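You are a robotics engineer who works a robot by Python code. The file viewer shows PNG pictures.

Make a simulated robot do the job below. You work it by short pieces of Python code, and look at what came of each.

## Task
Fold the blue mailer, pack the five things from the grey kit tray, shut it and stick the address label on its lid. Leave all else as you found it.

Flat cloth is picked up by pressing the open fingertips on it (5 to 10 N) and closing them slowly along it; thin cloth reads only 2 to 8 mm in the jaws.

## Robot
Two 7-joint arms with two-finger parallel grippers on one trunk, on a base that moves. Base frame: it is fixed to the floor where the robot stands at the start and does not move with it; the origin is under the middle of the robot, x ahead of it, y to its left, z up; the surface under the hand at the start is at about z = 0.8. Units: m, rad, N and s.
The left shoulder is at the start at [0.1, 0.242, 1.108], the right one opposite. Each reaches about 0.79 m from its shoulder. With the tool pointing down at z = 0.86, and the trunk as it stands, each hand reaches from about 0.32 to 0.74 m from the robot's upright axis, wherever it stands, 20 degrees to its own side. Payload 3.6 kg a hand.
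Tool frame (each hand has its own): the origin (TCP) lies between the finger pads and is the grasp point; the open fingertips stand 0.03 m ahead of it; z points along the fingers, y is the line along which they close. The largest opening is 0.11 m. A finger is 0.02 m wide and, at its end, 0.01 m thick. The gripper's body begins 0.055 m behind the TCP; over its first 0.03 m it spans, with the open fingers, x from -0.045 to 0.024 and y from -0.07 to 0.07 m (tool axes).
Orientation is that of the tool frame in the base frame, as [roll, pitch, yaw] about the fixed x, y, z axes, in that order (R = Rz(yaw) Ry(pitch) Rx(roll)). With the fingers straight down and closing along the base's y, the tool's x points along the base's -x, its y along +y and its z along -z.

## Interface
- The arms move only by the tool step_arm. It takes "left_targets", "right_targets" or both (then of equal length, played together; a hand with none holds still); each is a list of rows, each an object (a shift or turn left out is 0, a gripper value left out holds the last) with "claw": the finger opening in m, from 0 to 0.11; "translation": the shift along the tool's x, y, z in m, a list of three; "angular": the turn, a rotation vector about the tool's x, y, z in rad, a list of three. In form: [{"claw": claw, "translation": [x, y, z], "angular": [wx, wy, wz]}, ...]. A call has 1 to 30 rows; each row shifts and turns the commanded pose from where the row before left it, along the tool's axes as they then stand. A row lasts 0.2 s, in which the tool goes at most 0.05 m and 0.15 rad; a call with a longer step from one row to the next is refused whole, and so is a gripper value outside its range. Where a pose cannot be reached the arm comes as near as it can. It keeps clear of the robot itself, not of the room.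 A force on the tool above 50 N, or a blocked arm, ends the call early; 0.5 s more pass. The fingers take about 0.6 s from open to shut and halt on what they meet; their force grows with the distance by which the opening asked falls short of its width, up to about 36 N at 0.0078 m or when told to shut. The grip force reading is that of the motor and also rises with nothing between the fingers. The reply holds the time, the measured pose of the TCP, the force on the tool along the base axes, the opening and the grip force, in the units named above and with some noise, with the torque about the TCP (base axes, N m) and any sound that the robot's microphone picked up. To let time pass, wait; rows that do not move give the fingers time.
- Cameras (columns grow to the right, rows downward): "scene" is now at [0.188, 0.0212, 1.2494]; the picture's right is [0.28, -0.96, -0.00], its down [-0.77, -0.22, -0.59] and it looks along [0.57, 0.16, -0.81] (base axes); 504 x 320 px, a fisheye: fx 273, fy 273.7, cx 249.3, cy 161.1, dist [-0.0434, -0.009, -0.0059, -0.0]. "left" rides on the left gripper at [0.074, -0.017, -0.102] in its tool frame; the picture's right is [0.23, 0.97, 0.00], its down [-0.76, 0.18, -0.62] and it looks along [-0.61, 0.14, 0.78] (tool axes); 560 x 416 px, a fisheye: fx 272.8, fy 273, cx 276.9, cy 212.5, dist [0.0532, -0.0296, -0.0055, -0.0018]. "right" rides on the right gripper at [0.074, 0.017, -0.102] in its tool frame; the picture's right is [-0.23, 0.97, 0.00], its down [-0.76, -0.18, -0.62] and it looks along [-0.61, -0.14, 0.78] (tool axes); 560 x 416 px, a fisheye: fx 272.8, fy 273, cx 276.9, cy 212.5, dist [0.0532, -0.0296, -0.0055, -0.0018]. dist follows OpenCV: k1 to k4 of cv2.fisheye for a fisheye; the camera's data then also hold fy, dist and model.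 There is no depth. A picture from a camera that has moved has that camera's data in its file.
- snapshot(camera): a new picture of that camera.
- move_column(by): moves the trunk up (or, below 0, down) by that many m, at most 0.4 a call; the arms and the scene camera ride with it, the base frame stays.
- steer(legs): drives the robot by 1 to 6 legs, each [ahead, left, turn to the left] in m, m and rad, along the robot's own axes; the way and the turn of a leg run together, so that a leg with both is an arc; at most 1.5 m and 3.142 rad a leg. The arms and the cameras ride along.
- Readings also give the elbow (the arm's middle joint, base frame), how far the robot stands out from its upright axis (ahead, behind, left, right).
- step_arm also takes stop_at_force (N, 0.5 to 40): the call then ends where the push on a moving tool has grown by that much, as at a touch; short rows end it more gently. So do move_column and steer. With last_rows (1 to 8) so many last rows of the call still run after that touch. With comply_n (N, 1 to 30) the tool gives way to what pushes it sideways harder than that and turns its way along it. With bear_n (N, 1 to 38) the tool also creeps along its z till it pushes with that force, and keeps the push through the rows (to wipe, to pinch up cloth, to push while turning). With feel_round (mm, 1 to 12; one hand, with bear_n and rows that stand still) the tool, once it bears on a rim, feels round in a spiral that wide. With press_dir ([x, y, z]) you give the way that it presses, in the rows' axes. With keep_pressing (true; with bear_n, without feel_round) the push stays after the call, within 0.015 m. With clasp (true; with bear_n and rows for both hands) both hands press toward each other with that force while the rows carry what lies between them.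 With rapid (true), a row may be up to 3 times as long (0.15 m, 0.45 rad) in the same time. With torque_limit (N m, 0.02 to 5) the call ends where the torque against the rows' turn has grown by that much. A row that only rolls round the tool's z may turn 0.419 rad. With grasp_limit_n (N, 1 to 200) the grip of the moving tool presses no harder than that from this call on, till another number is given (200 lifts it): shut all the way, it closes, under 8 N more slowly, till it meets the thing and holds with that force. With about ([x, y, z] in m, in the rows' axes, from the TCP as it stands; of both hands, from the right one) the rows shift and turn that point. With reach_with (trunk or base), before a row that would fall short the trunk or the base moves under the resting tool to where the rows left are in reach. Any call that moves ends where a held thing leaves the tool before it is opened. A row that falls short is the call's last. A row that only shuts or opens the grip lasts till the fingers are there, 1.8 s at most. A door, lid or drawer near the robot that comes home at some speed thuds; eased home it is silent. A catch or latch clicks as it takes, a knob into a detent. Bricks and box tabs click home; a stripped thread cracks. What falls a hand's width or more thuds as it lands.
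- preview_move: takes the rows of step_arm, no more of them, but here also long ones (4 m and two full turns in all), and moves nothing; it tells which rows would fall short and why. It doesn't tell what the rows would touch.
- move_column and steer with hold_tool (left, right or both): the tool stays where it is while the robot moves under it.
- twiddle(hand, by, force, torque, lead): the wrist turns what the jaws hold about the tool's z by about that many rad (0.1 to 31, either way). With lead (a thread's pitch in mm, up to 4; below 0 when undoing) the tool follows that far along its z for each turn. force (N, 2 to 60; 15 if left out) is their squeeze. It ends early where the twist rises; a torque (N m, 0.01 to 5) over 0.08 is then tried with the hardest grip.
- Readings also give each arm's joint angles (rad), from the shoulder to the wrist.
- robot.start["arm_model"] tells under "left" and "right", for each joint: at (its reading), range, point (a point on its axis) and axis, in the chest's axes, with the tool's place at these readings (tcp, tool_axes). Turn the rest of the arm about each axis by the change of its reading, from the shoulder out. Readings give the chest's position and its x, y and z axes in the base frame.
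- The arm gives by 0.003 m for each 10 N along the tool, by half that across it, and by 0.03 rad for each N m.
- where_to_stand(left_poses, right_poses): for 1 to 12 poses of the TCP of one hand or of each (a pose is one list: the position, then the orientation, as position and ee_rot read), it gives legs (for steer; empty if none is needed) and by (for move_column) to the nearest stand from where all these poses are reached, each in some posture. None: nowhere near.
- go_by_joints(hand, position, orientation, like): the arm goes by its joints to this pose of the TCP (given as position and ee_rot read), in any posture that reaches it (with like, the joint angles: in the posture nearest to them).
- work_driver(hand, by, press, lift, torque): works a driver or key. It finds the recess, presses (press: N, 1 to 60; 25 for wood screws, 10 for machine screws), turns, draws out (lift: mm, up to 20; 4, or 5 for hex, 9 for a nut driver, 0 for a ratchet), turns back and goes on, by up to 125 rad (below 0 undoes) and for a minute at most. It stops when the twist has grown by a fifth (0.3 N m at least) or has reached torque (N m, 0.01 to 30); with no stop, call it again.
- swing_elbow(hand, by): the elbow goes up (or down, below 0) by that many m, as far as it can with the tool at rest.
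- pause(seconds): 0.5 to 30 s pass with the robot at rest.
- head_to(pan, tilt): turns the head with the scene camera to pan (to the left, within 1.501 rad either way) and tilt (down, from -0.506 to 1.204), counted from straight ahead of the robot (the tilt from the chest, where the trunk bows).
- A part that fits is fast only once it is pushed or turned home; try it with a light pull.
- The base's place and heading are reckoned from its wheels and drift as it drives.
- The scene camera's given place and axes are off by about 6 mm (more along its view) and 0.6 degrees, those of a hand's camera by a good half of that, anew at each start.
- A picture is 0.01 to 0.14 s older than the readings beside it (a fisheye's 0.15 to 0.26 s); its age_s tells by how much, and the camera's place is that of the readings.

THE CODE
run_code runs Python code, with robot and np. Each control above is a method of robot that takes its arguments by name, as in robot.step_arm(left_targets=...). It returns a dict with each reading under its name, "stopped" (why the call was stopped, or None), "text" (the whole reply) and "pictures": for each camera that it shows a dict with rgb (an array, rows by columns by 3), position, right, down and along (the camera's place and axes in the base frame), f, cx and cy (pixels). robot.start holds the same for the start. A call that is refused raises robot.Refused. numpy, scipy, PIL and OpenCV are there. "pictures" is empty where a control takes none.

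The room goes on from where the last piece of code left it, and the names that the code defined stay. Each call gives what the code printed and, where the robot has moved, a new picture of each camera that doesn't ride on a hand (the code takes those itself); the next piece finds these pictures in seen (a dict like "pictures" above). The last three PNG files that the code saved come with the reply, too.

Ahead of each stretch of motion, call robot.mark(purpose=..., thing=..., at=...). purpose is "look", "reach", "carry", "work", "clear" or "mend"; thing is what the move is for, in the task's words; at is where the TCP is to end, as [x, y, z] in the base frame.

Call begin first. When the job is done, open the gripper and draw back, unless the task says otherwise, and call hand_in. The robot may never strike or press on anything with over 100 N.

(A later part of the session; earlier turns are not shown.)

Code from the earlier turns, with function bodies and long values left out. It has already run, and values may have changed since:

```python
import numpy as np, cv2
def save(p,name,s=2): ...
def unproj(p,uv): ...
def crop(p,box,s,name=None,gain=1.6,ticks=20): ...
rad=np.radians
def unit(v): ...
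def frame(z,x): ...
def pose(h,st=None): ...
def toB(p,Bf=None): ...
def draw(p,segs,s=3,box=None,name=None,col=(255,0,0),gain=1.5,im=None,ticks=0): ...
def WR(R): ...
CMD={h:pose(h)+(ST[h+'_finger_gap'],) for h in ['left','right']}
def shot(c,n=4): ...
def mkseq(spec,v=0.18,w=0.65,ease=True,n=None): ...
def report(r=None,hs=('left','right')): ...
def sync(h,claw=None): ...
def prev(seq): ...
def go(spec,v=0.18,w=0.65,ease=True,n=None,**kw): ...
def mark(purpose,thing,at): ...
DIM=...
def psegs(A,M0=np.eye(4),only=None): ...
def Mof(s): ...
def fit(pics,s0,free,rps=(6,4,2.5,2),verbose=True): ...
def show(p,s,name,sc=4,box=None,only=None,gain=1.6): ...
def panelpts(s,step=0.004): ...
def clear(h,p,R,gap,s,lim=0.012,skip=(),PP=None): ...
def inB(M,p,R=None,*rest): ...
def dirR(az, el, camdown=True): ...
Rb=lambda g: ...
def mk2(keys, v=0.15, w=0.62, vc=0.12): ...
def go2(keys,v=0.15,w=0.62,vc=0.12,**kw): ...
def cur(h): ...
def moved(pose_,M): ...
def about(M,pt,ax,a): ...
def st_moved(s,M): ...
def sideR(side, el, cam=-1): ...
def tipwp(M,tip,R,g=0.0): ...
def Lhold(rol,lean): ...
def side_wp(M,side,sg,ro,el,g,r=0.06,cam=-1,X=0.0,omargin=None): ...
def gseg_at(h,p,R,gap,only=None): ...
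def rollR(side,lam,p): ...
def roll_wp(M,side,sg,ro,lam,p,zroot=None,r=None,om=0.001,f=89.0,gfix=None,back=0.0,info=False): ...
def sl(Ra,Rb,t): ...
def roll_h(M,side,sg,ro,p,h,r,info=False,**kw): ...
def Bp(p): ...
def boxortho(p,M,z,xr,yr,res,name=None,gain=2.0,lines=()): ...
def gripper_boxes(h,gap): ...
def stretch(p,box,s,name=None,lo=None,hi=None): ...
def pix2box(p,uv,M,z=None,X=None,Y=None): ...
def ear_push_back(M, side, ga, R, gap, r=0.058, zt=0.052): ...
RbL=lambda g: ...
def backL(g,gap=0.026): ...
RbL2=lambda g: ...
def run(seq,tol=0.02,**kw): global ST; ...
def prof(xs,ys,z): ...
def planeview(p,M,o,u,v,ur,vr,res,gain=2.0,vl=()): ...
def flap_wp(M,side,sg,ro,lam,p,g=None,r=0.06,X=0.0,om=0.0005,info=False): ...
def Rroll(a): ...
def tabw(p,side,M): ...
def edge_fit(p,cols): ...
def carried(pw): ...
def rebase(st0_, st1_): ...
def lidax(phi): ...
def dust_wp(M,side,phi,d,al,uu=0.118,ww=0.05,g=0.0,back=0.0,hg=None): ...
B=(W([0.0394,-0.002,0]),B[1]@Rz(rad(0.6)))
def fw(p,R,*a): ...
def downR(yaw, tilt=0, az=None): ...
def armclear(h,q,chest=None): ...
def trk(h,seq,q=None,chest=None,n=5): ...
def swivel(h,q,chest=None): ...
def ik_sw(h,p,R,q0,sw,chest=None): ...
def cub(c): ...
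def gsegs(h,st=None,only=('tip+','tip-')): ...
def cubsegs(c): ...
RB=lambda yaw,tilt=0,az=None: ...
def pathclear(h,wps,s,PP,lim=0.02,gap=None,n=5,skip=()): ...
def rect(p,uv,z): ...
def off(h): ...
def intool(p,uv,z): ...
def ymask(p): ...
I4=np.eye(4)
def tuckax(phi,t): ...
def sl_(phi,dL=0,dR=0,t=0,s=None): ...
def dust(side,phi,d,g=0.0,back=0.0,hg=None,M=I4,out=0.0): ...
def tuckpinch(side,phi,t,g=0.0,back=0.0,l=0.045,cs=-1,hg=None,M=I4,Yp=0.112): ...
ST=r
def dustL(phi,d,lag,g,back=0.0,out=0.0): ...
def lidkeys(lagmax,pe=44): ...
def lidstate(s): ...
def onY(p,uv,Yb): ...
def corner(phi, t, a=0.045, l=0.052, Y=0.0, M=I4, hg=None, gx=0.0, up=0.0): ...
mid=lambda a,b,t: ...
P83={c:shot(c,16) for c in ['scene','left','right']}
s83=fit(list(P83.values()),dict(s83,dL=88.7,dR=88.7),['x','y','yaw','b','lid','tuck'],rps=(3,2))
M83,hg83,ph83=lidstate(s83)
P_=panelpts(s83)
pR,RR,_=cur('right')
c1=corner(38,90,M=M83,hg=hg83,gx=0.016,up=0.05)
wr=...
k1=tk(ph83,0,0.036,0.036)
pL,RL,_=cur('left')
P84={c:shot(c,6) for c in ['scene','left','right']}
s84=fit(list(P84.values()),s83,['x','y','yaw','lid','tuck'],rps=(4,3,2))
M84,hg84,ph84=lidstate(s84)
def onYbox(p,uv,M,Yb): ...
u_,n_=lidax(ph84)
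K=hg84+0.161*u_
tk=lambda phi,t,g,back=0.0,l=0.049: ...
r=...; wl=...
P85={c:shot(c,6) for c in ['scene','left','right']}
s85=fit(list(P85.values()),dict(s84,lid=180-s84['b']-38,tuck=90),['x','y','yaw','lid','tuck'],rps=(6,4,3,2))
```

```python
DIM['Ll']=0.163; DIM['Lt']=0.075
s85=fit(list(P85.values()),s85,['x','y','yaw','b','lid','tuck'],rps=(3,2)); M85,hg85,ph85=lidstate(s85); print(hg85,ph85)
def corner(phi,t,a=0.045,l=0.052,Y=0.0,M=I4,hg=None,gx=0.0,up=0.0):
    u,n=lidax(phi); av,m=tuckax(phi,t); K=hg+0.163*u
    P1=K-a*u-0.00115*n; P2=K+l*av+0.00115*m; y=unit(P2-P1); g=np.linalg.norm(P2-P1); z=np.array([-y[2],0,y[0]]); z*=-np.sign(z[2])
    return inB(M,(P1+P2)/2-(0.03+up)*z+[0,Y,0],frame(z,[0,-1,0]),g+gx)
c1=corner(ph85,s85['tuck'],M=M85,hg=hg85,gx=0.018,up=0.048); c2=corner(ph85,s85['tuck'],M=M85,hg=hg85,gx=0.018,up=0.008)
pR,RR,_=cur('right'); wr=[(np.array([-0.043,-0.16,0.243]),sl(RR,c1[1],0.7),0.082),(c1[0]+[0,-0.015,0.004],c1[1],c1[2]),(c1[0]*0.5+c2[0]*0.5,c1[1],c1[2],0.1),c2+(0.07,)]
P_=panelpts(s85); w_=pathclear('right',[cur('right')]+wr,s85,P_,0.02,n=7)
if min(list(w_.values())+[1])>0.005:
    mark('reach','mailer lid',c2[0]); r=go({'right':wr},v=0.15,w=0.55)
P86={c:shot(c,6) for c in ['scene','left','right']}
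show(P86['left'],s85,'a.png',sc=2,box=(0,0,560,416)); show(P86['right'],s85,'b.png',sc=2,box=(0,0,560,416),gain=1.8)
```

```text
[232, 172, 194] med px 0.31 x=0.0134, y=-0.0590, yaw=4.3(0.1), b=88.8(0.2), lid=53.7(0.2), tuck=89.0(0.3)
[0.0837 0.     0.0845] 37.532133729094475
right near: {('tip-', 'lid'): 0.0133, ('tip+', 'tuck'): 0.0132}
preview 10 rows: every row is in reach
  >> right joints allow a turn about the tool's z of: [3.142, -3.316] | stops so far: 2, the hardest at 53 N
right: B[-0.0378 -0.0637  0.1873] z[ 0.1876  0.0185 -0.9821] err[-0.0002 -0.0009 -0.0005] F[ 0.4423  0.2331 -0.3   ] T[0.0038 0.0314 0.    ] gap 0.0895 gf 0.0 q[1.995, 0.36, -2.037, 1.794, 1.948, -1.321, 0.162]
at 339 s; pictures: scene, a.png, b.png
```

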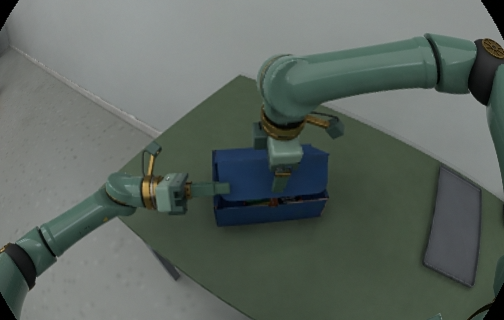

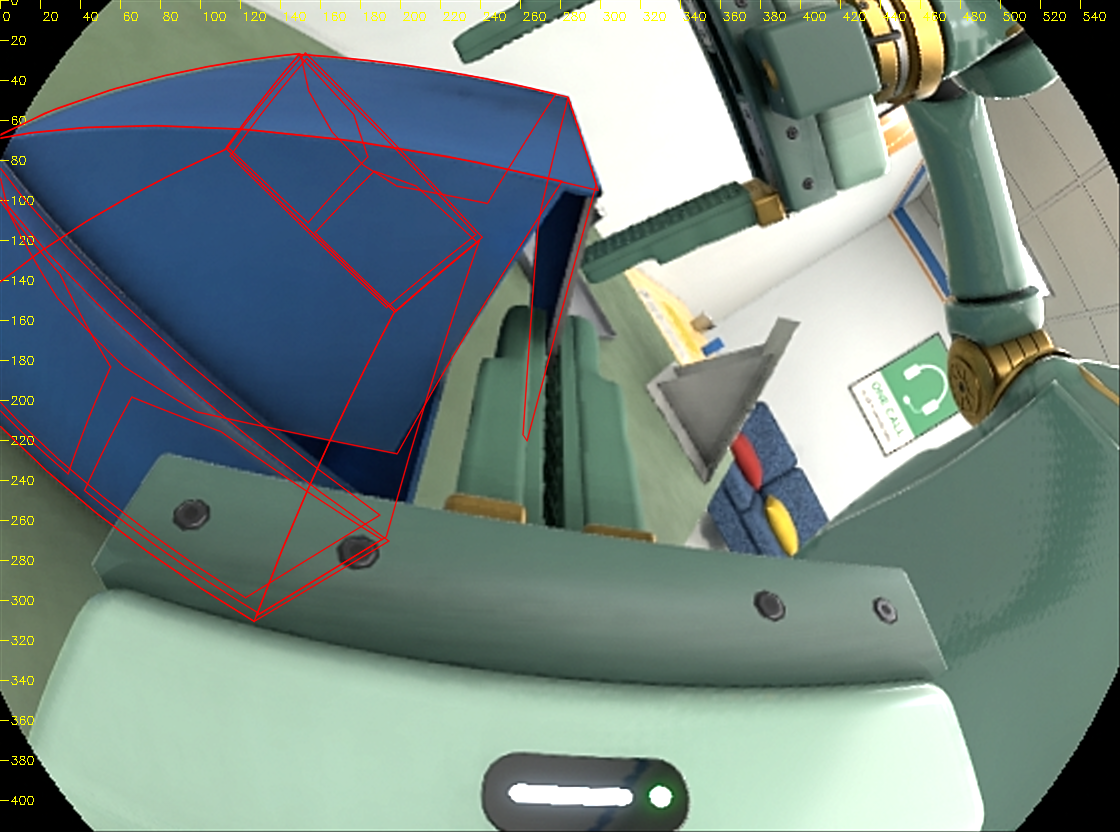

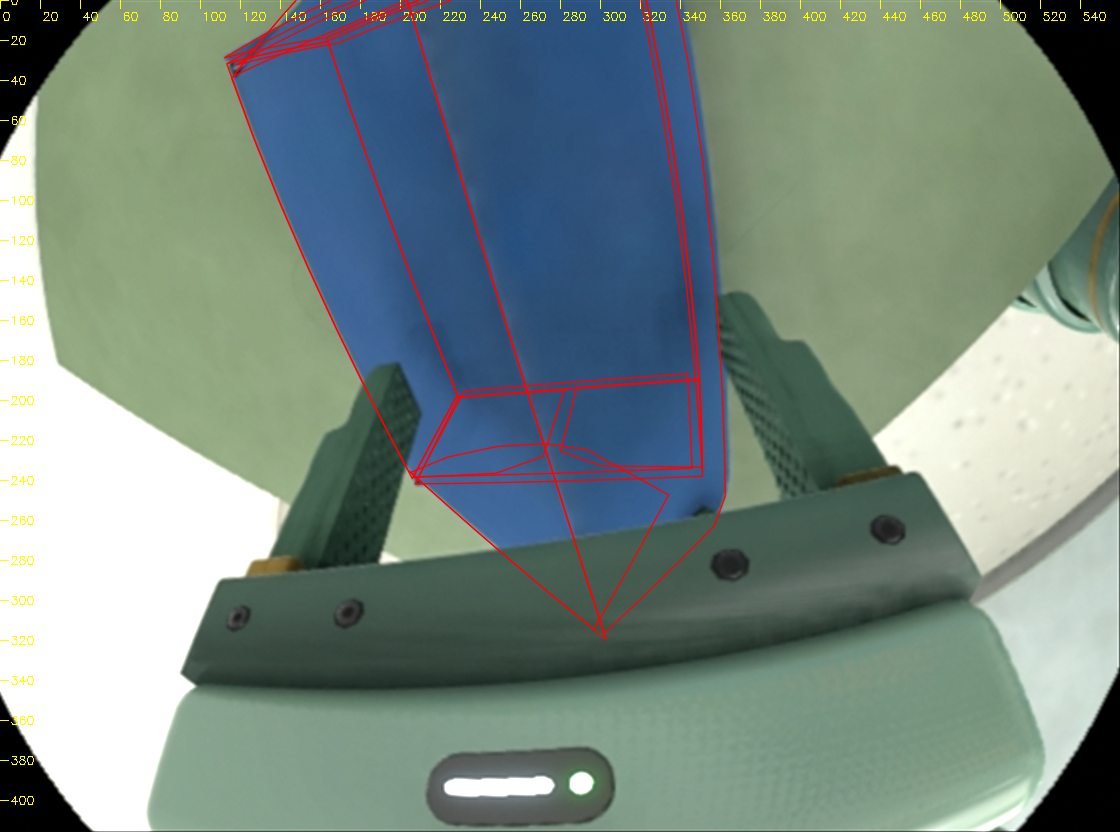

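```python
c3=corner(ph85,91.5,M=M85,hg=hg85)
mark('work','tuck flap of the mailer lid',c3[0])
r=go({'right':[c3]},v=0.03,n=4); report(hs=['left'])
r=run({'left':[CMD['left'][:2]+(0.011,)]}); report()
P87={c:shot(c,6) for c in ['scene','left','right']}
s87=fit(list(P87.values()),s85,['x','y','yaw','lid','tuck'],rps=(6,4,3,2)); print(lidstate(s87)[2])
show(P87['left'],s87,'a.png',sc=2,box=(0,0,560,416)); show(P87['right'],s87,'b.png',sc=2,box=(0,0,560,416),gain=1.8)
```

```text
preview 4 rows: every row is in reach
  >> right joints allow a turn about the tool's z of: [3.142, -3.316] | stops so far: 2, the hardest at 53 N
right: B[-0.0357 -0.0635  0.1802] z[ 0.2123  0.0163 -0.9771] err[ 0.0003 -0.0008  0.0011] F[-3.2202 -0.0242  4.    ] T[-0.0894  0.2083  0.03  ] gap 0.0697 gf 1.6 q[1.983, 0.354, -2.046, 1.801, 1.895, -1.304, 0.187]
left: B[-0.0717  0.0519  0.1456] z[ 0.0795 -0.9968  0.0017] err[-0.0001  0.0013  0.0006] F[3.5721 0.3001 0.4   ] T[-0.1051  0.1051  0.17  ] gap 0.0021 gf 22.0 q[0.763, 0.675, -1.068, 1.59, -0.763, 0.876, -1.351]
  >> left joints allow a turn about the tool's z of: [1.745, -5.585] | stops so far: 2, the hardest at 53 N
left: B[-0.0706  0.0529  0.1476] z[ 0.0727 -0.9974  0.0023] err[0.001  0.0022 0.0026] F[-0.6183 -0.3711  0.4   ] T[ 0.0228 -0.0219  0.02  ] gap 0.0111 gf 0.0 q[0.766, 0.675, -1.068, 1.587, -0.766, 0.885, -1.356]
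right: B[-0.036  -0.0635  0.1797] z[ 0.2123  0.0163 -0.9771] err[ 0.     -0.0008  0.0006] F[-1.8217 -0.5758  2.1   ] T[-0.0195  0.0756  0.02  ] gap 0.0698 gf 1.7 q[1.983, 0.354, -2.046, 1.801, 1.895, -1.304, 0.188]
[199, 164, 77] med px 0.35 x=0.0122, y=-0.0578, yaw=5.1(0.1), lid=54.5(0.1), tuck=89.7(0.2)
36.672389125736814
at 342 s; pictures: scene, a.png, b.png
```

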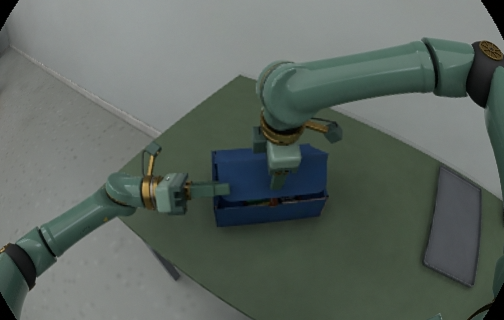

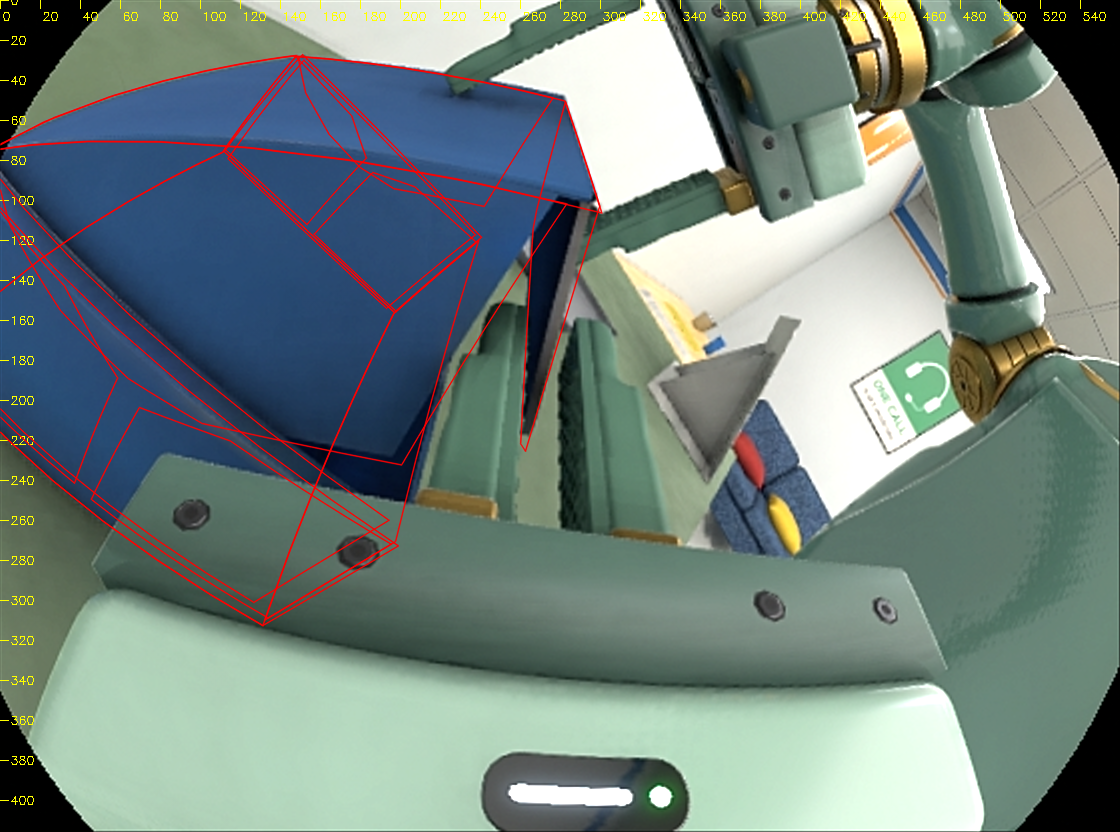

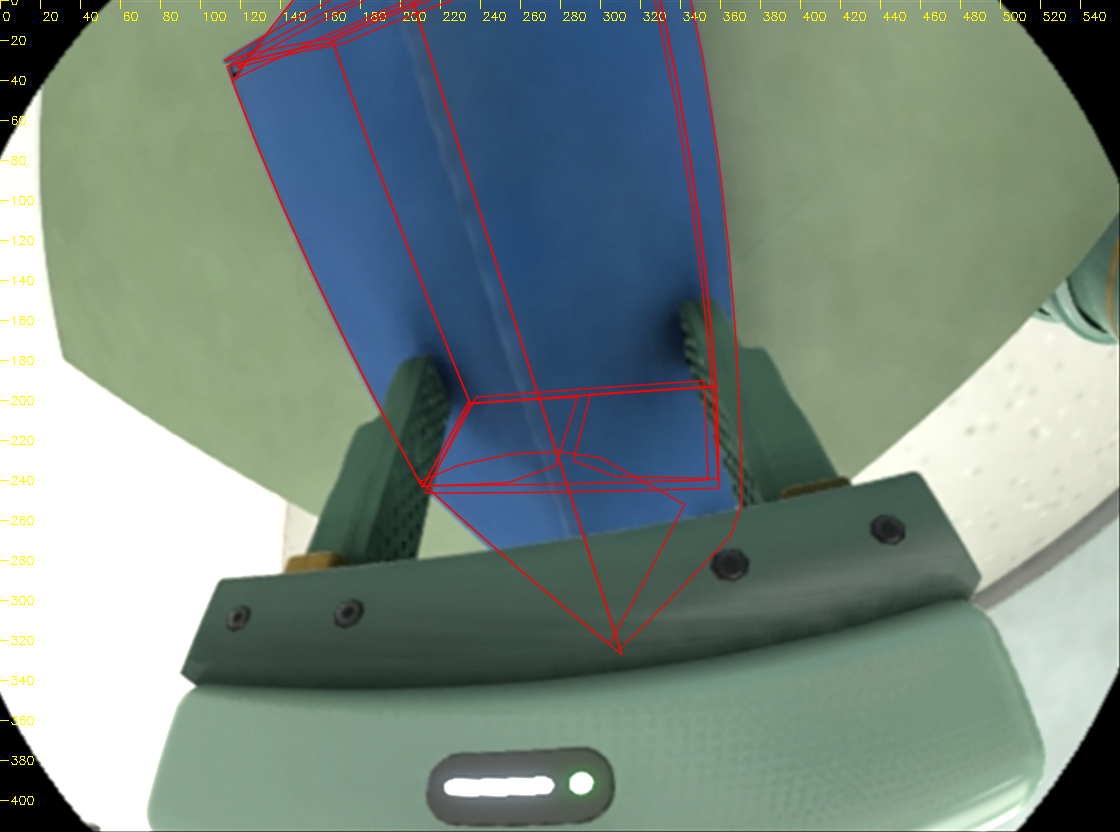

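```python
pL,RL,_=cur('left'); a_,m_=tuckax(37,90); aB=M85[:3,:3]@a_
r=go({'left':[(pL-0.04*RL[:,2],RL,0.011,0.08),(pL-0.085*RL[:,2]+0.022*aB+[0.0,0,-0.012],RL,0.011)]},v=0.12)
def qclaw(seq,g0,step=0.004):
    out=[]; g=g0
    for i,(p,R,c) in enumerate(seq):
        if abs(c-g)>=step or (i==len(seq)-1 and abs(c-g)>=0.003): g=c
        out.append((p,R,g))
    return out
cn=lambda phi,t,**k: corner(phi,t,M=M85,hg=hg85,**k)
sq=mkseq({'right':[cn(36.3,96),cn(34,101),cn(31,106)]},n=7,ease=False); sq['right']=qclaw(sq['right'],CMD['right'][2]); print([round(s[2],4) for s in sq['right']])
if prev(sq): r=run(sq); report()
P88={c:shot(c,6) for c in ['scene','left','right']}
s88=fit(list(P88.values()),dict(s85,lid=180-s85['b']-31,tuck=104),['x','y','yaw','lid','tuck'],rps=(6,4,3,2)); print(lidstate(s88)[2])
show(P88['left'],s88,'a.png',sc=2,box=(0,0,560,416),gain=2); save(P88['right'],'b.png',2); show(P88['scene'],s88,'c.png')
```

```text
preview 6 rows: every row is in reach
  >> left joints allow a turn about the tool's z of: [1.571, -5.411] | stops so far: 2, the hardest at 53 N
left: B[-0.0917  0.136   0.117 ] z[ 0.0721 -0.9974  0.0036] err[-0.0006  0.0016  0.0016] F[0.3472 0.4995 0.2   ] T[0.0224 0.0005 0.01  ] gap 0.0111 gf 0.0 q[0.649, 0.824, -0.993, 1.543, -0.738, 1.11, -1.564]
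[0.0695, 0.0695, 0.0653, 0.0653, 0.0653, 0.0653, 0.0605]
preview 7 rows: every row is in reach
  >> right joints allow a turn about the tool's z of: [2.443, -3.665] | stops so far: 2, the hardest at 53 N
left: B[-0.0915  0.1362  0.1167] z[ 0.0711 -0.9975  0.0036] err[-0.0004  0.0018  0.0013] F[-0.1143  1.1606 -0.2   ] T[0.0176 0.0138 0.    ] gap 0.0111 gf 0.0 q[0.649, 0.824, -0.993, 1.541, -0.74, 1.112, -1.566]
right: B[-0.0441 -0.0623  0.1589] z[ 0.4553  0.0389 -0.8895] err[-0.0002  0.001  -0.0001] F[-0.9703 -0.647   1.6   ] T[-0.019   0.0533  0.02  ] gap 0.0606 gf 0.0 q[1.962, 0.356, -2.121, 1.993, 1.436, -1.281, 0.559]
[164, 178, 84] med px 0.24 x=0.0313, y=-0.0544, yaw=5.2(0.1), lid=65.3(0.1), tuck=80.6(0.3)
25.925096360868707
at 345 s; pictures: scene, a.png, b.png, c.png
```

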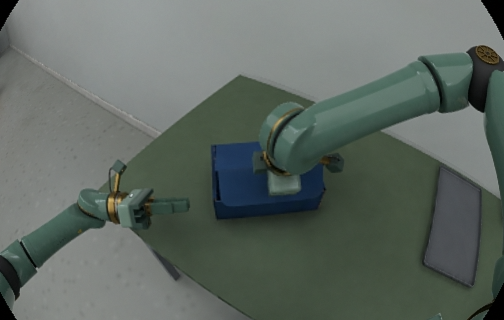

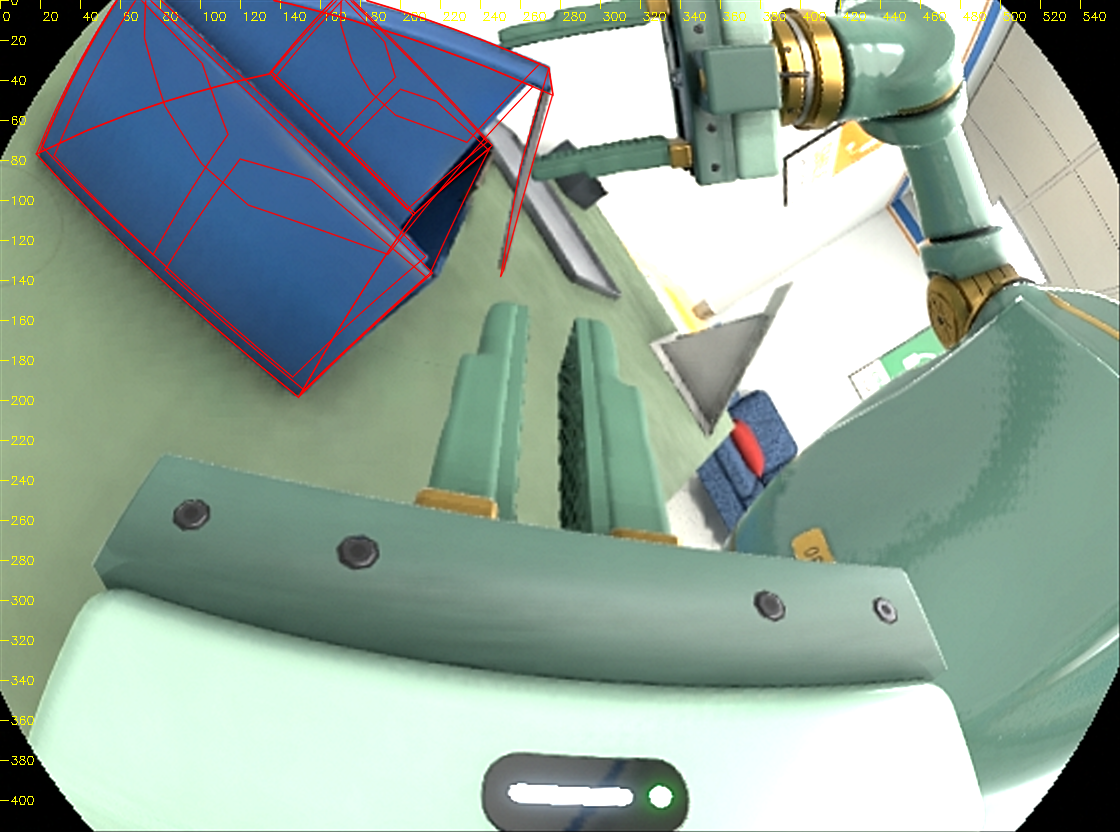

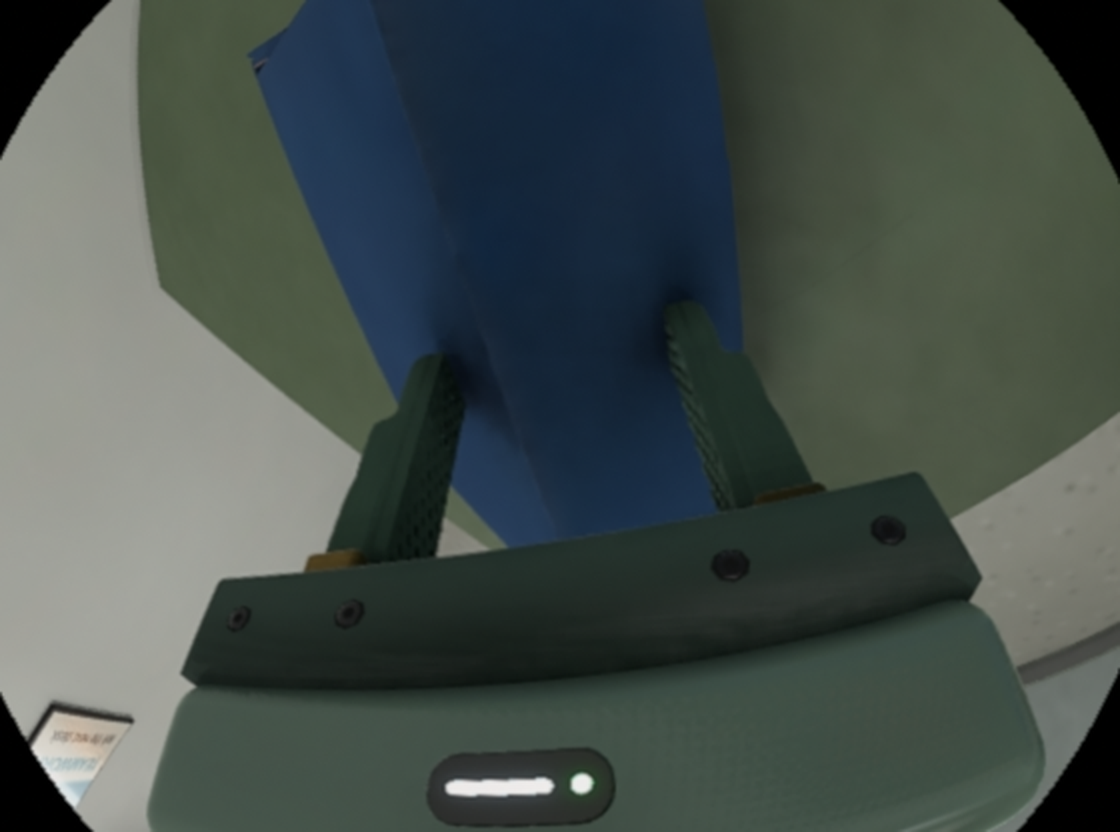

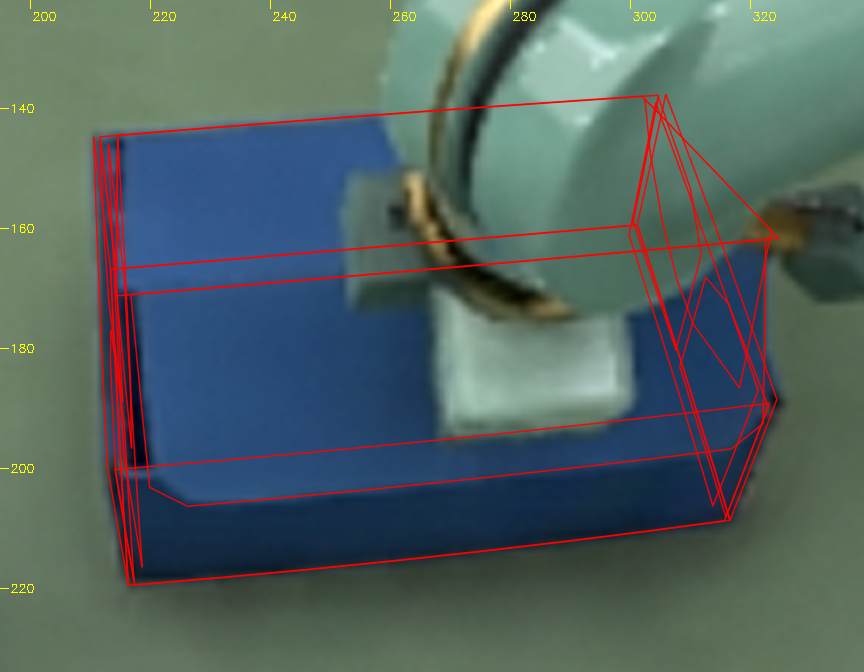

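```python
s88=fit(list(P88.values()),s88,['x','y','yaw','b','f','lid','tuck'],rps=(3,2)); M88,hg88,ph88=lidstate(s88); print(hg88,ph88)
zP=unit(np.array([0.22,-0.50,-0.84])); xP=unit(np.array([0.84,0,0.22])); RP=frame(zP,xP)
def post(dx,up=0.0,Yb=0.07,M=None): return inB(M88 if M is None else M,np.array([hg88[0]+0.0012+dx,Yb,0.0845])+0.01*RP[:,0]-(0.002+up)*zP,RP,0.0)
pL,RL,_=cur('left'); k=post(0.009,0.05)
wl=[(np.array([-0.05,0.145,0.135]),sl(RL,k[1],0.2),0.0),(np.array([0.05,0.125,0.145]),sl(RL,k[1],0.65),0.0),(k[0]+[-0.005,0.02,0.004],k[1],0.0),post(0.010,0.025)+(0.1,),post(0.008)+(0.07,)]
P_=panelpts(s88); w_=pathclear('left',[cur('left')]+wl,s88,P_,0.025,n=7); o=trk('left',wl+[post(-0.02)],n=6)
sq=mkseq({'left':wl},v=0.16,w=0.6); prev(sq)
print(clear('left',*post(0.0),dict(s88,lid=s88['lid']-6),lim=0.025))
print(clear('right',*cur('right'),s88,lim=0.02,PP=P_))
```

```text
[165, 187, 83] med px 0.2 x=0.0310, y=-0.0545, yaw=5.0(0.1), b=88.2(0.2), f=87.9(0.3), lid=65.8(0.2), tuck=79.9(0.3)
[0.0846 0.     0.0845] 26.064855496855046
left near: {('tip+', 'lid'): 0.0089, ('tip+', 'dL'): 0.019, ('tip-', 'lid'): 0.009, ('tip-', 'dL'): 0.0159, ('tip-', 'ebL'): 0.0203, ('tip-', 'sL'): 0.0174, ('tip-', 'rL'): 0.0176, ('tip+', 'rL'): 0.0238, ('tip-', 'b'): 0.0089, ('tip+', 'b'): 0.0089, ('fing-', 'b'): 0.0089, ('fing-', 'lid'): 0.0089, ('fing-', 'rL'): 0.0249, ('fing-', 'dL'): 0.0211, ('fing+', 'b'): 0.0089, ('fing+', 'lid'): 0.0089, ('bump', 'lid'): 0.0148, ('bump', 'dL'): 0.0148, ('body', 'lid'): 0.0246, ('body', 'dL'): 0.0246}
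   [ 0.82  0.88 -1.08  1.6  -0.81  0.89 -1.15] err 0.0 elbow [0.116 0.893 1.045] d 0.46 sheet 0.83
   [ 1.38  0.73 -1.55  1.46 -1.25  0.68 -0.13] err 0.0 elbow [0.214 0.899 1.126] d 0.486 sheet 0.83
   [ 1.61  0.32 -1.82  1.07 -1.46  0.89  0.35] err 0.0 elbow [0.322 0.827 1.172] d 0.546 sheet 0.83
   [ 1.55  0.18 -1.8   0.86 -1.44  0.89  0.28] err 0.0 elbow [0.346 0.789 1.15 ] d 0.569 sheet 0.83
   [ 1.49  0.1  -1.78  0.73 -1.42  0.89  0.21] err 0.0 elbow [0.356 0.766 1.134] d 0.581 sheet 0.83
   [ 1.53  0.2  -1.84  0.99 -1.5   0.79  0.44] err 0.0 elbow [0.342 0.795 1.144] d 0.556 sheet 0.83
preview 15 rows: every row is in reach
[('tip+', 'b', 0.0012), ('tip+', 'lid', 0.0012), ('fing+', 'b', 0.002), ('fing+', 'lid', 0.0021), ('tip-', 'b', 0.0012), ('tip-', 'lid', 0.0012), ('fing-', 'b', 0.0012), ('fing-', 'lid', 0.0012), ('fing-', 'rL', 0.0227), ('fing-', 'dL', 0.018), ('root-', 'lid', 0.0236), ('root-', 'dL', 0.0236), ('body', 'lid', 0.0182), ('body', 'dL', 0.0182), ('bump', 'lid', 0.0062), ('bump', 'dL', 0.0062)]
[('tip+', 'tuck', 0.0003), ('tip-', 'lid', 0.0034), ('tip-', 'tuck', 0.0194)]
at 345 s; pictures: scene
```

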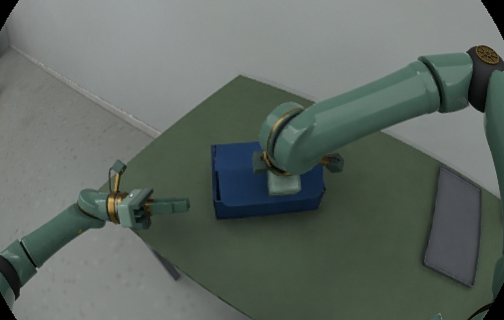

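```python
zP=unit(np.array([0.18,-0.50,-0.84])); xP=unit(np.array([0.84,0,0.18])); RP=frame(zP,xP)
k=post(0.009,0.05)
wl=[(np.array([-0.05,0.145,0.135]),sl(RL,k[1],0.2),0.0),(np.array([0.05,0.125,0.145]),sl(RL,k[1],0.65),0.0),(k[0]+[-0.005,0.02,0.004],k[1],0.0),post(0.010,0.025)+(0.1,),post(0.007,0.004)+(0.07,)]
print(clear('left',*post(0.0,0.004),dict(s88,lid=s88['lid']-6),lim=0.015,skip=('b',)))
mark('mend','blue mailer',post(-0.018,0.004)[0])
r=go({'left':wl},v=0.16,w=0.6)
if not r['stopped'] and np.linalg.norm(r['left_wrist_force'])<3:
    r=go({'left':[post(-0.015,0.004)]},v=0.025); report(hs=['right'])
P89={c:shot(c,6) for c in ['scene','left','right']}
s89=fit(list(P89.values()),dict(s88,x=s88['x']-0.014,lid=s88['lid']-4,tuck=99),['x','y','yaw','lid','tuck'],rps=(8,6,4,3,2)); print(lidstate(s89)[2])
show(P89['left'],s89,'a.png',sc=2,box=(0,0,560,416),gain=2); show(P89['right'],s89,'b.png',sc=2,box=(0,0,560,416),gain=2); show(P89['scene'],s89,'c.png',gain=2)
```

```text
[('tip+', 'lid', 0.0012), ('fing+', 'lid', 0.0048), ('tip-', 'lid', 0.0012), ('fing-', 'lid', 0.0012), ('bump', 'lid', 0.0115), ('bump', 'dL', 0.0116)]
preview 15 rows: every row is in reach
  >> left joints allow a turn about the tool's z of: [3.142, -2.967] | stops so far: 2, the hardest at 53 N
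left: B[0.1268 0.0283 0.0905] z[ 0.2278 -0.4845 -0.8446] err[ 0.001   0.0013 -0.0012] F[0.428  0.9038 0.2   ] T[0.0176 0.0138 0.    ] gap 0.0002 gf 0.0 q[1.515, 0.101, -1.815, 0.717, -1.353, 0.929, 0.173]
preview 6 rows: every row is in reach
  >> left joints allow a turn about the tool's z of: [3.316, -2.793] | stops so far: 2, the hardest at 53 N
left: B[0.1079 0.027  0.0936] z[ 0.2356 -0.4808 -0.8446] err[0.004  0.0019 0.0019] F[5.0655 1.5845 2.8   ] T[-0.009   0.0043 -0.03  ] gap 0.0001 gf 0.1 q[1.55, 0.185, -1.855, 0.923, -1.405, 0.845, 0.342]
right: B[-0.0451 -0.0643  0.158 ] z[ 0.4564  0.0372 -0.889 ] err[-0.0012 -0.0011 -0.001 ] F[-2.8252 -1.7603  1.3   ] T[-0.0566  0.1375  0.04  ] gap 0.061 gf 1.2 q[1.979, 0.349, -2.138, 1.998, 1.438, -1.265, 0.56]
[157, 111, 111] med px 0.34 x=0.0265, y=-0.0545, yaw=6.9(0.1), lid=64.9(0.2), tuck=83.2(5.1)
26.915064011425613
at 350 s; pictures: scene, a.png, b.png, c.png
```

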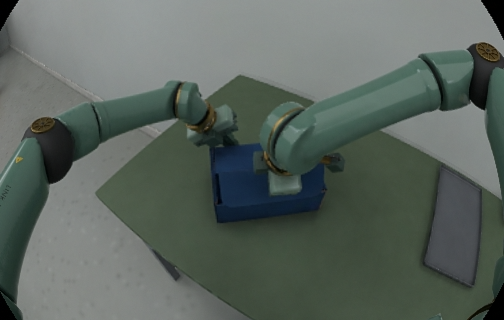

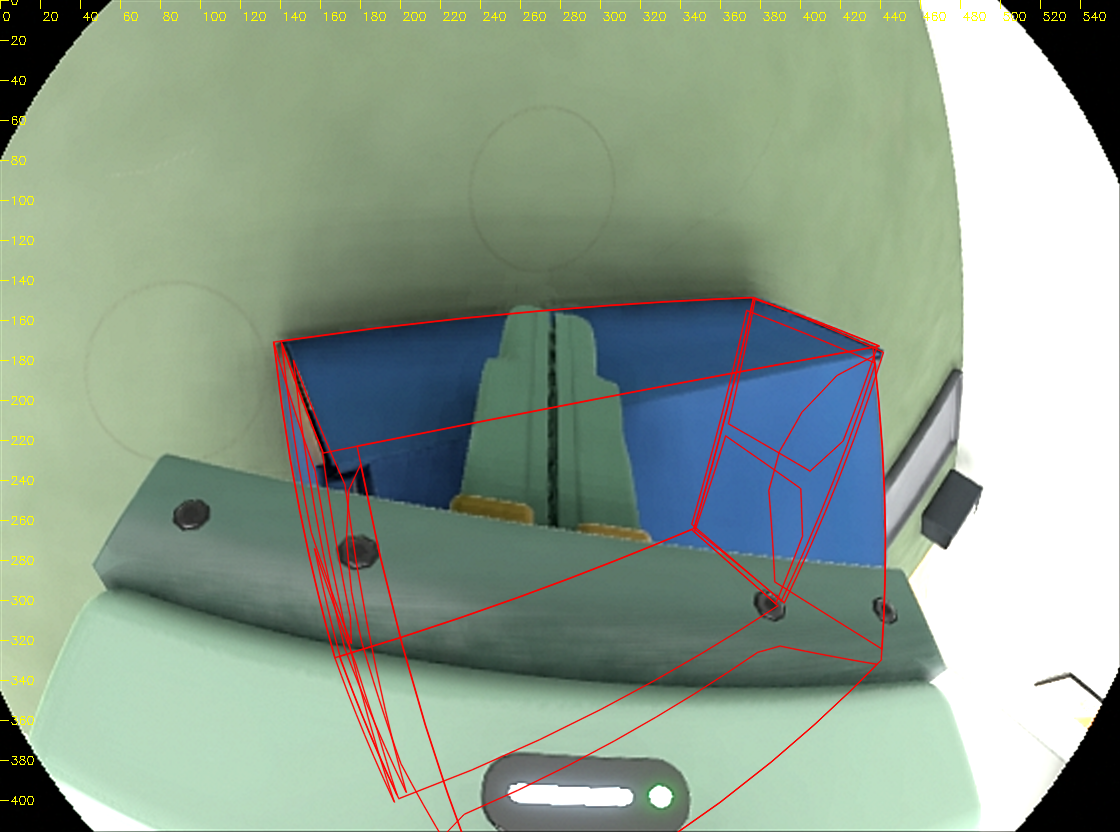

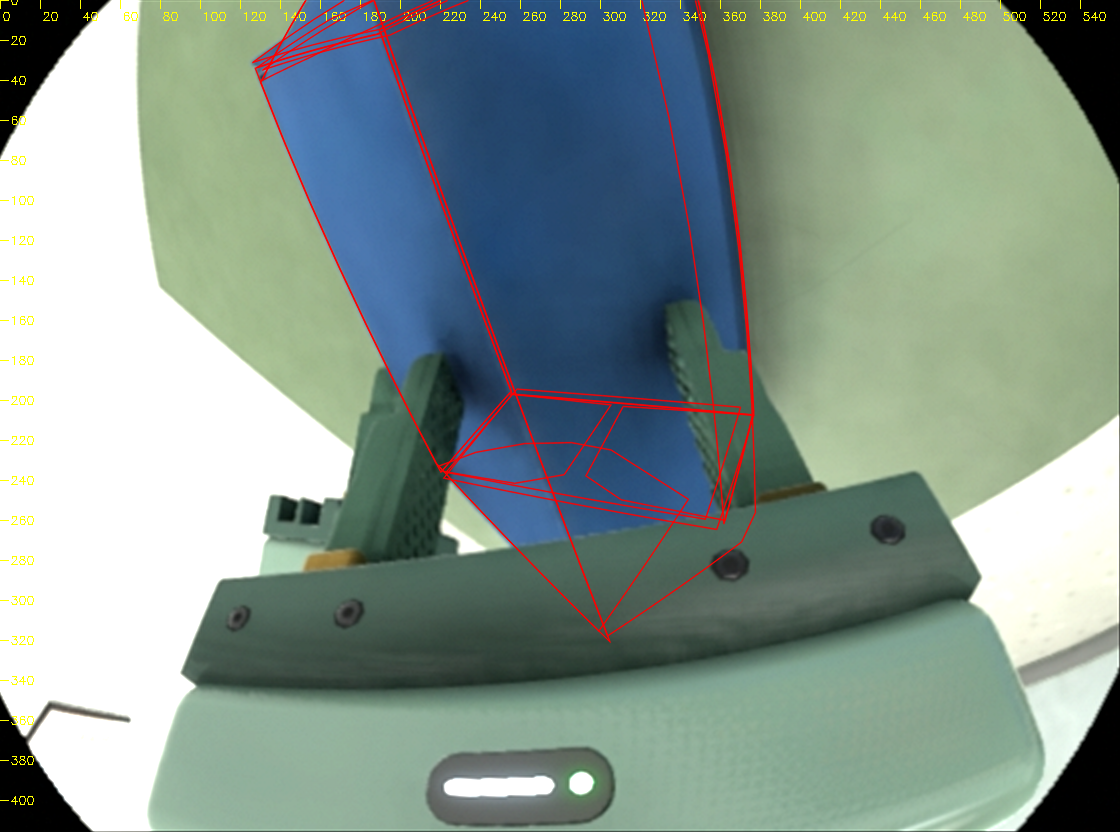

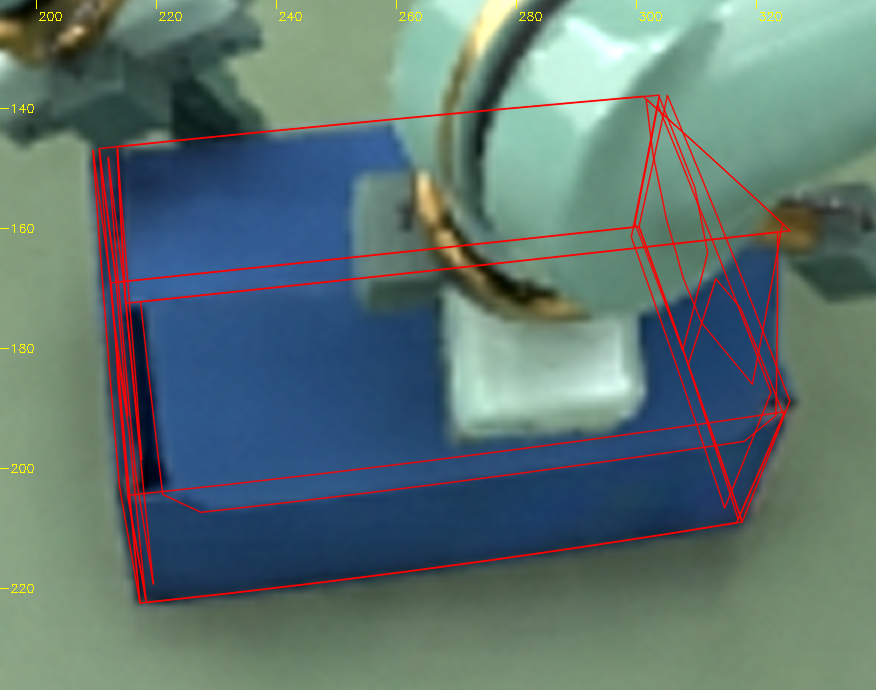

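```python
s89=fit(list(P89.values()),dict(s89,b=92,lid=61,tuck=87),['x','y','yaw','b','f','lid','tuck'],rps=(4,3,2)); M89,hg89,ph89=lidstate(s89); print(hg89,ph89)
def tipinfo(s):
    M,hg,ph=lidstate(s); u,n=lidax(ph); a,m=tuckax(ph,s['tuck']); T=hg+0.163*u+0.075*a
    w=np.array([-0.082-0.082*np.cos(rad(s['f'])),0,0.0025+0.082*np.sin(rad(s['f']))]); print('phi',round(ph,1),'tuck',round(s['tuck'],1),'tip',T,'wall top',w,'tip inside by',round(T[0]-w[0]-0.0023,4),'above by',round(T[2]-w[2],4))
tipinfo(s89)
crop(P89['scene'],(205,160,335,230),10,'a.png',2.6,ticks=10); draw(P89['scene'],psegs(s89,Mof(s89),['tuck','f']),10,(205,160,335,230),'b.png',gain=2.6); draw(P89['right'],psegs(s89,Mof(s89),['tuck','f']),5,(290,0,400,200),'c.png',gain=2.8)
```

```text
[156, 111, 115] med px 0.31 x=0.0265, y=-0.0543, yaw=6.9(0.1), b=88.4(0.2), f=85.2(1.2), lid=64.5(0.4), tuck=83.6(0.4)
[0.0842 0.     0.0845] 27.076394558558363
phi 27.1 tuck 83.6 tip [-0.1022  0.      0.0961] wall top [-0.0889  0.      0.0842] tip inside by -0.0157 above by 0.0119
at 350 s; pictures: a.png, b.png, c.png
```

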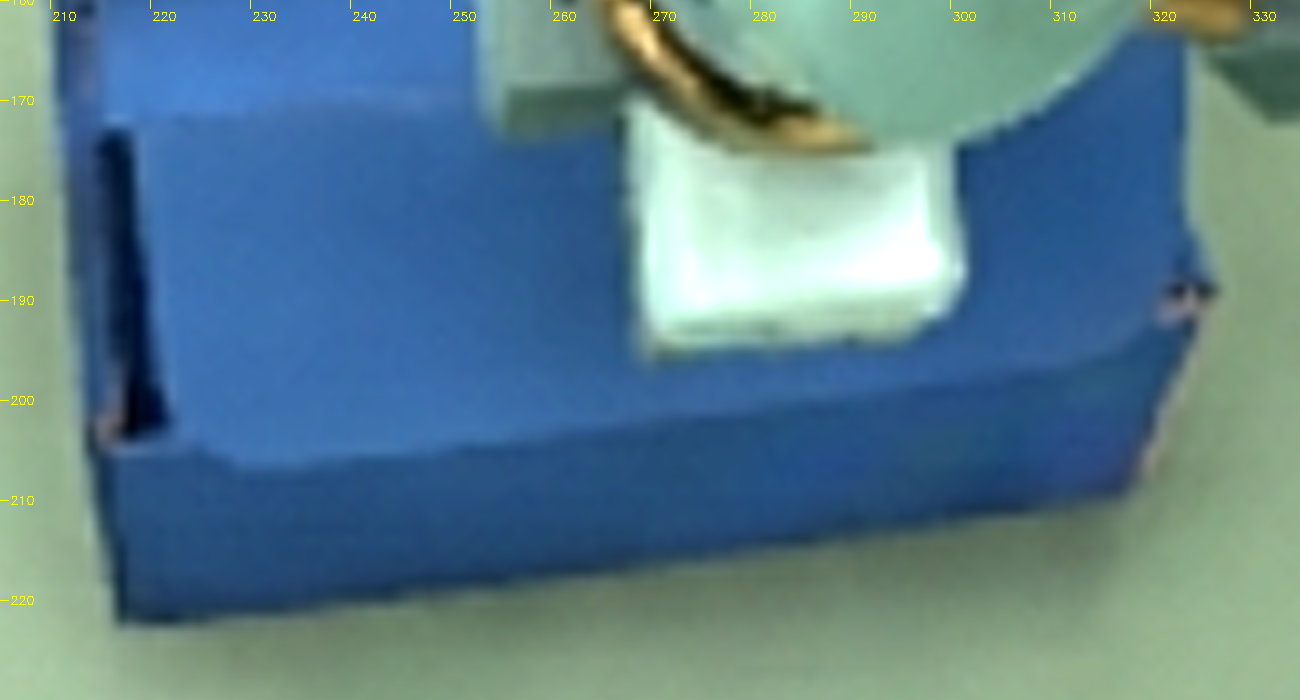

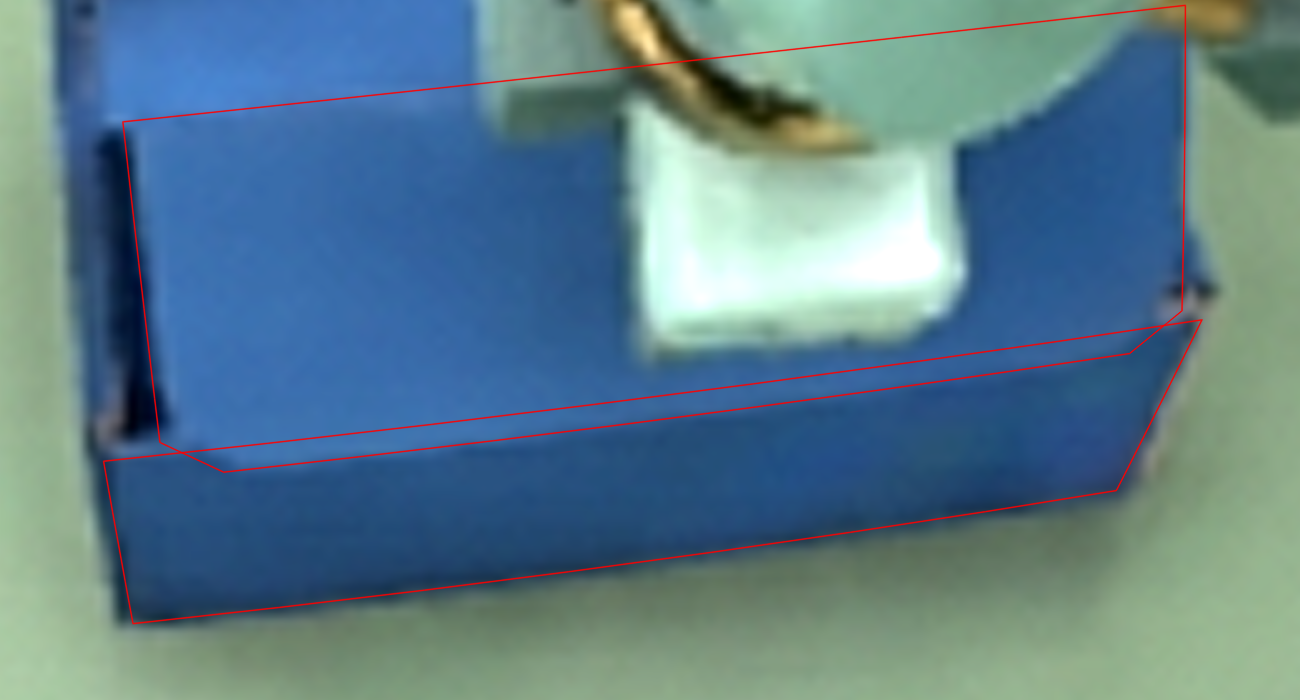

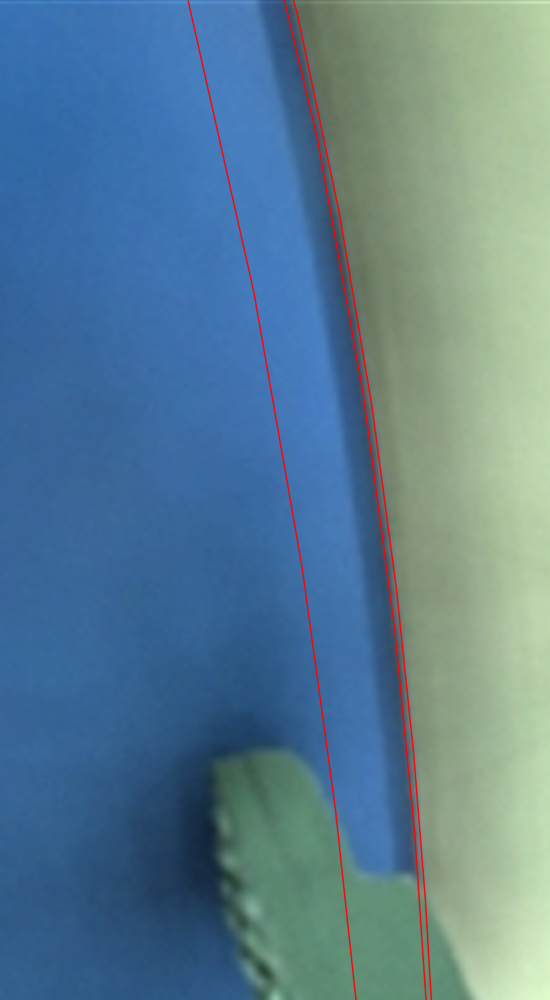

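```python
s89=dict(s89,tuck=85.5,f=86.5); M89,hg89,ph89=lidstate(s89); Mi=np.linalg.inv(M89)
def tipsR(M,meas=True):
    p,R=pose('right') if meas else CMD['right'][:2]; p=toB(p); R=B[1].T@R; g=ST['right_finger_gap']; Mi=np.linalg.inv(M)
    T=[(Mi@np.r_[p+0.03*R[:,2]+s*g/2*R[:,1],1])[:3] for s in (1,-1)]; return sorted(T,key=lambda t:t[2])
lo,hi=tipsR(M89); u_,n_=lidax(ph89); a_,m_=tuckax(ph89,85.5); K=hg89+0.163*u_
l0=(lo-K)@a_; print('lower tip',lo,'l',l0,'off',(lo-K)@m_,'upper a',-(hi-K)@u_,'off',-(hi-K)@n_)
def P2(phi,t,l,hg):
    u,n=lidax(phi); a,m=tuckax(phi,t); return hg+0.163*u+l*a+0.00115*m
pR,RR,gR=cur('right'); wps=[]
for ph_,t_,ex in [(28.3,92,0.001),(29.5,98,0.002),(30.5,104,0.003)]:
    d=P2(ph_,t_,l0,hg89)-P2(ph89,85.5,l0,hg89)+[ex,0,0]; wps.append((pR+M89[:3,:3]@d,RR,gR))
    u,n=lidax(ph_); print(d,'upper off',-(hi+d-[ex,0,0]-hg89)@n)
```

```text
lower tip [-0.0857 -0.0007  0.1174] l 0.048150522473097424 off -0.0005050888536250298 upper a 0.03225338608083225 off 0.001487868932223866
[0.0064 0.     0.0008] upper off 0.0020210462112128106
[0.0127 0.     0.0021] upper off 0.003085712409646577
[0.0191 0.     0.0031] upper off 0.0045332754731085894
at 350 s; pictures: none, as the robot has not moved
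```

```python
mark('work','tuck flap of the mailer lid',wps[-1][0])
wps=[(w[0]+[0,0.0015*(i+1)/3,0.001*(i+1)/3],w[1],w[2]) for i,w in enumerate(wps)]
r=go({'right':wps},v=0.025); report(hs=['left'])
P90={c:shot(c,6) for c in ['scene','left','right']}
s90=fit(list(P90.values()),dict(s89,lid=s89['lid']-3,tuck=102),['x','y','yaw','b','lid'],rps=(6,4,3,2)); tipinfo(s90)
crop(P90['scene'],(205,160,335,230),10,'a.png',2.6,ticks=10); draw(P90['scene'],psegs(s90,Mof(s90),['tuck','f']),10,(205,160,335,230),'b.png',gain=2.6); draw(P90['right'],psegs(s90,Mof(s90),['tuck','f']),4,(170,0,420,280),'c.png',gain=2.8)
```

```text
preview 5 rows: every row is in reach
  >> right joints allow a turn about the tool's z of: [2.443, -3.491] | stops so far: 2, the hardest at 53 N
right: B[-0.0255 -0.0601  0.1612] z[ 0.4546  0.0371 -0.8899] err[-0.0006 -0.0006 -0.0019] F[-3.8669 -1.1563  1.1   ] T[-0.0033  0.1565  0.05  ] gap 0.0608 gf 1.1 q[1.972, 0.342, -2.124, 1.925, 1.471, -1.243, 0.48]
left: B[0.1075 0.0269 0.0936] z[ 0.2347 -0.4818 -0.8443] err[0.0037 0.0018 0.0019] F[5.3082 0.6951 3.2   ] T[ 0.0452 -0.0214  0.    ] gap 0.0001 gf 0.0 q[1.55, 0.185, -1.855, 0.923, -1.405, 0.846, 0.342]
[165, 112, 117] med px 0.49 x=0.0267, y=-0.0542, yaw=7.0(0.1), b=88.6(0.2), lid=60.7(0.3)
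phi 30.7 tuck 102 tip [-0.0802  0.      0.0965] wall top [-0.087   0.      0.0843] tip inside by 0.0045 above by 0.0122
at 351 s; pictures: scene, a.png, b.png, c.png
```

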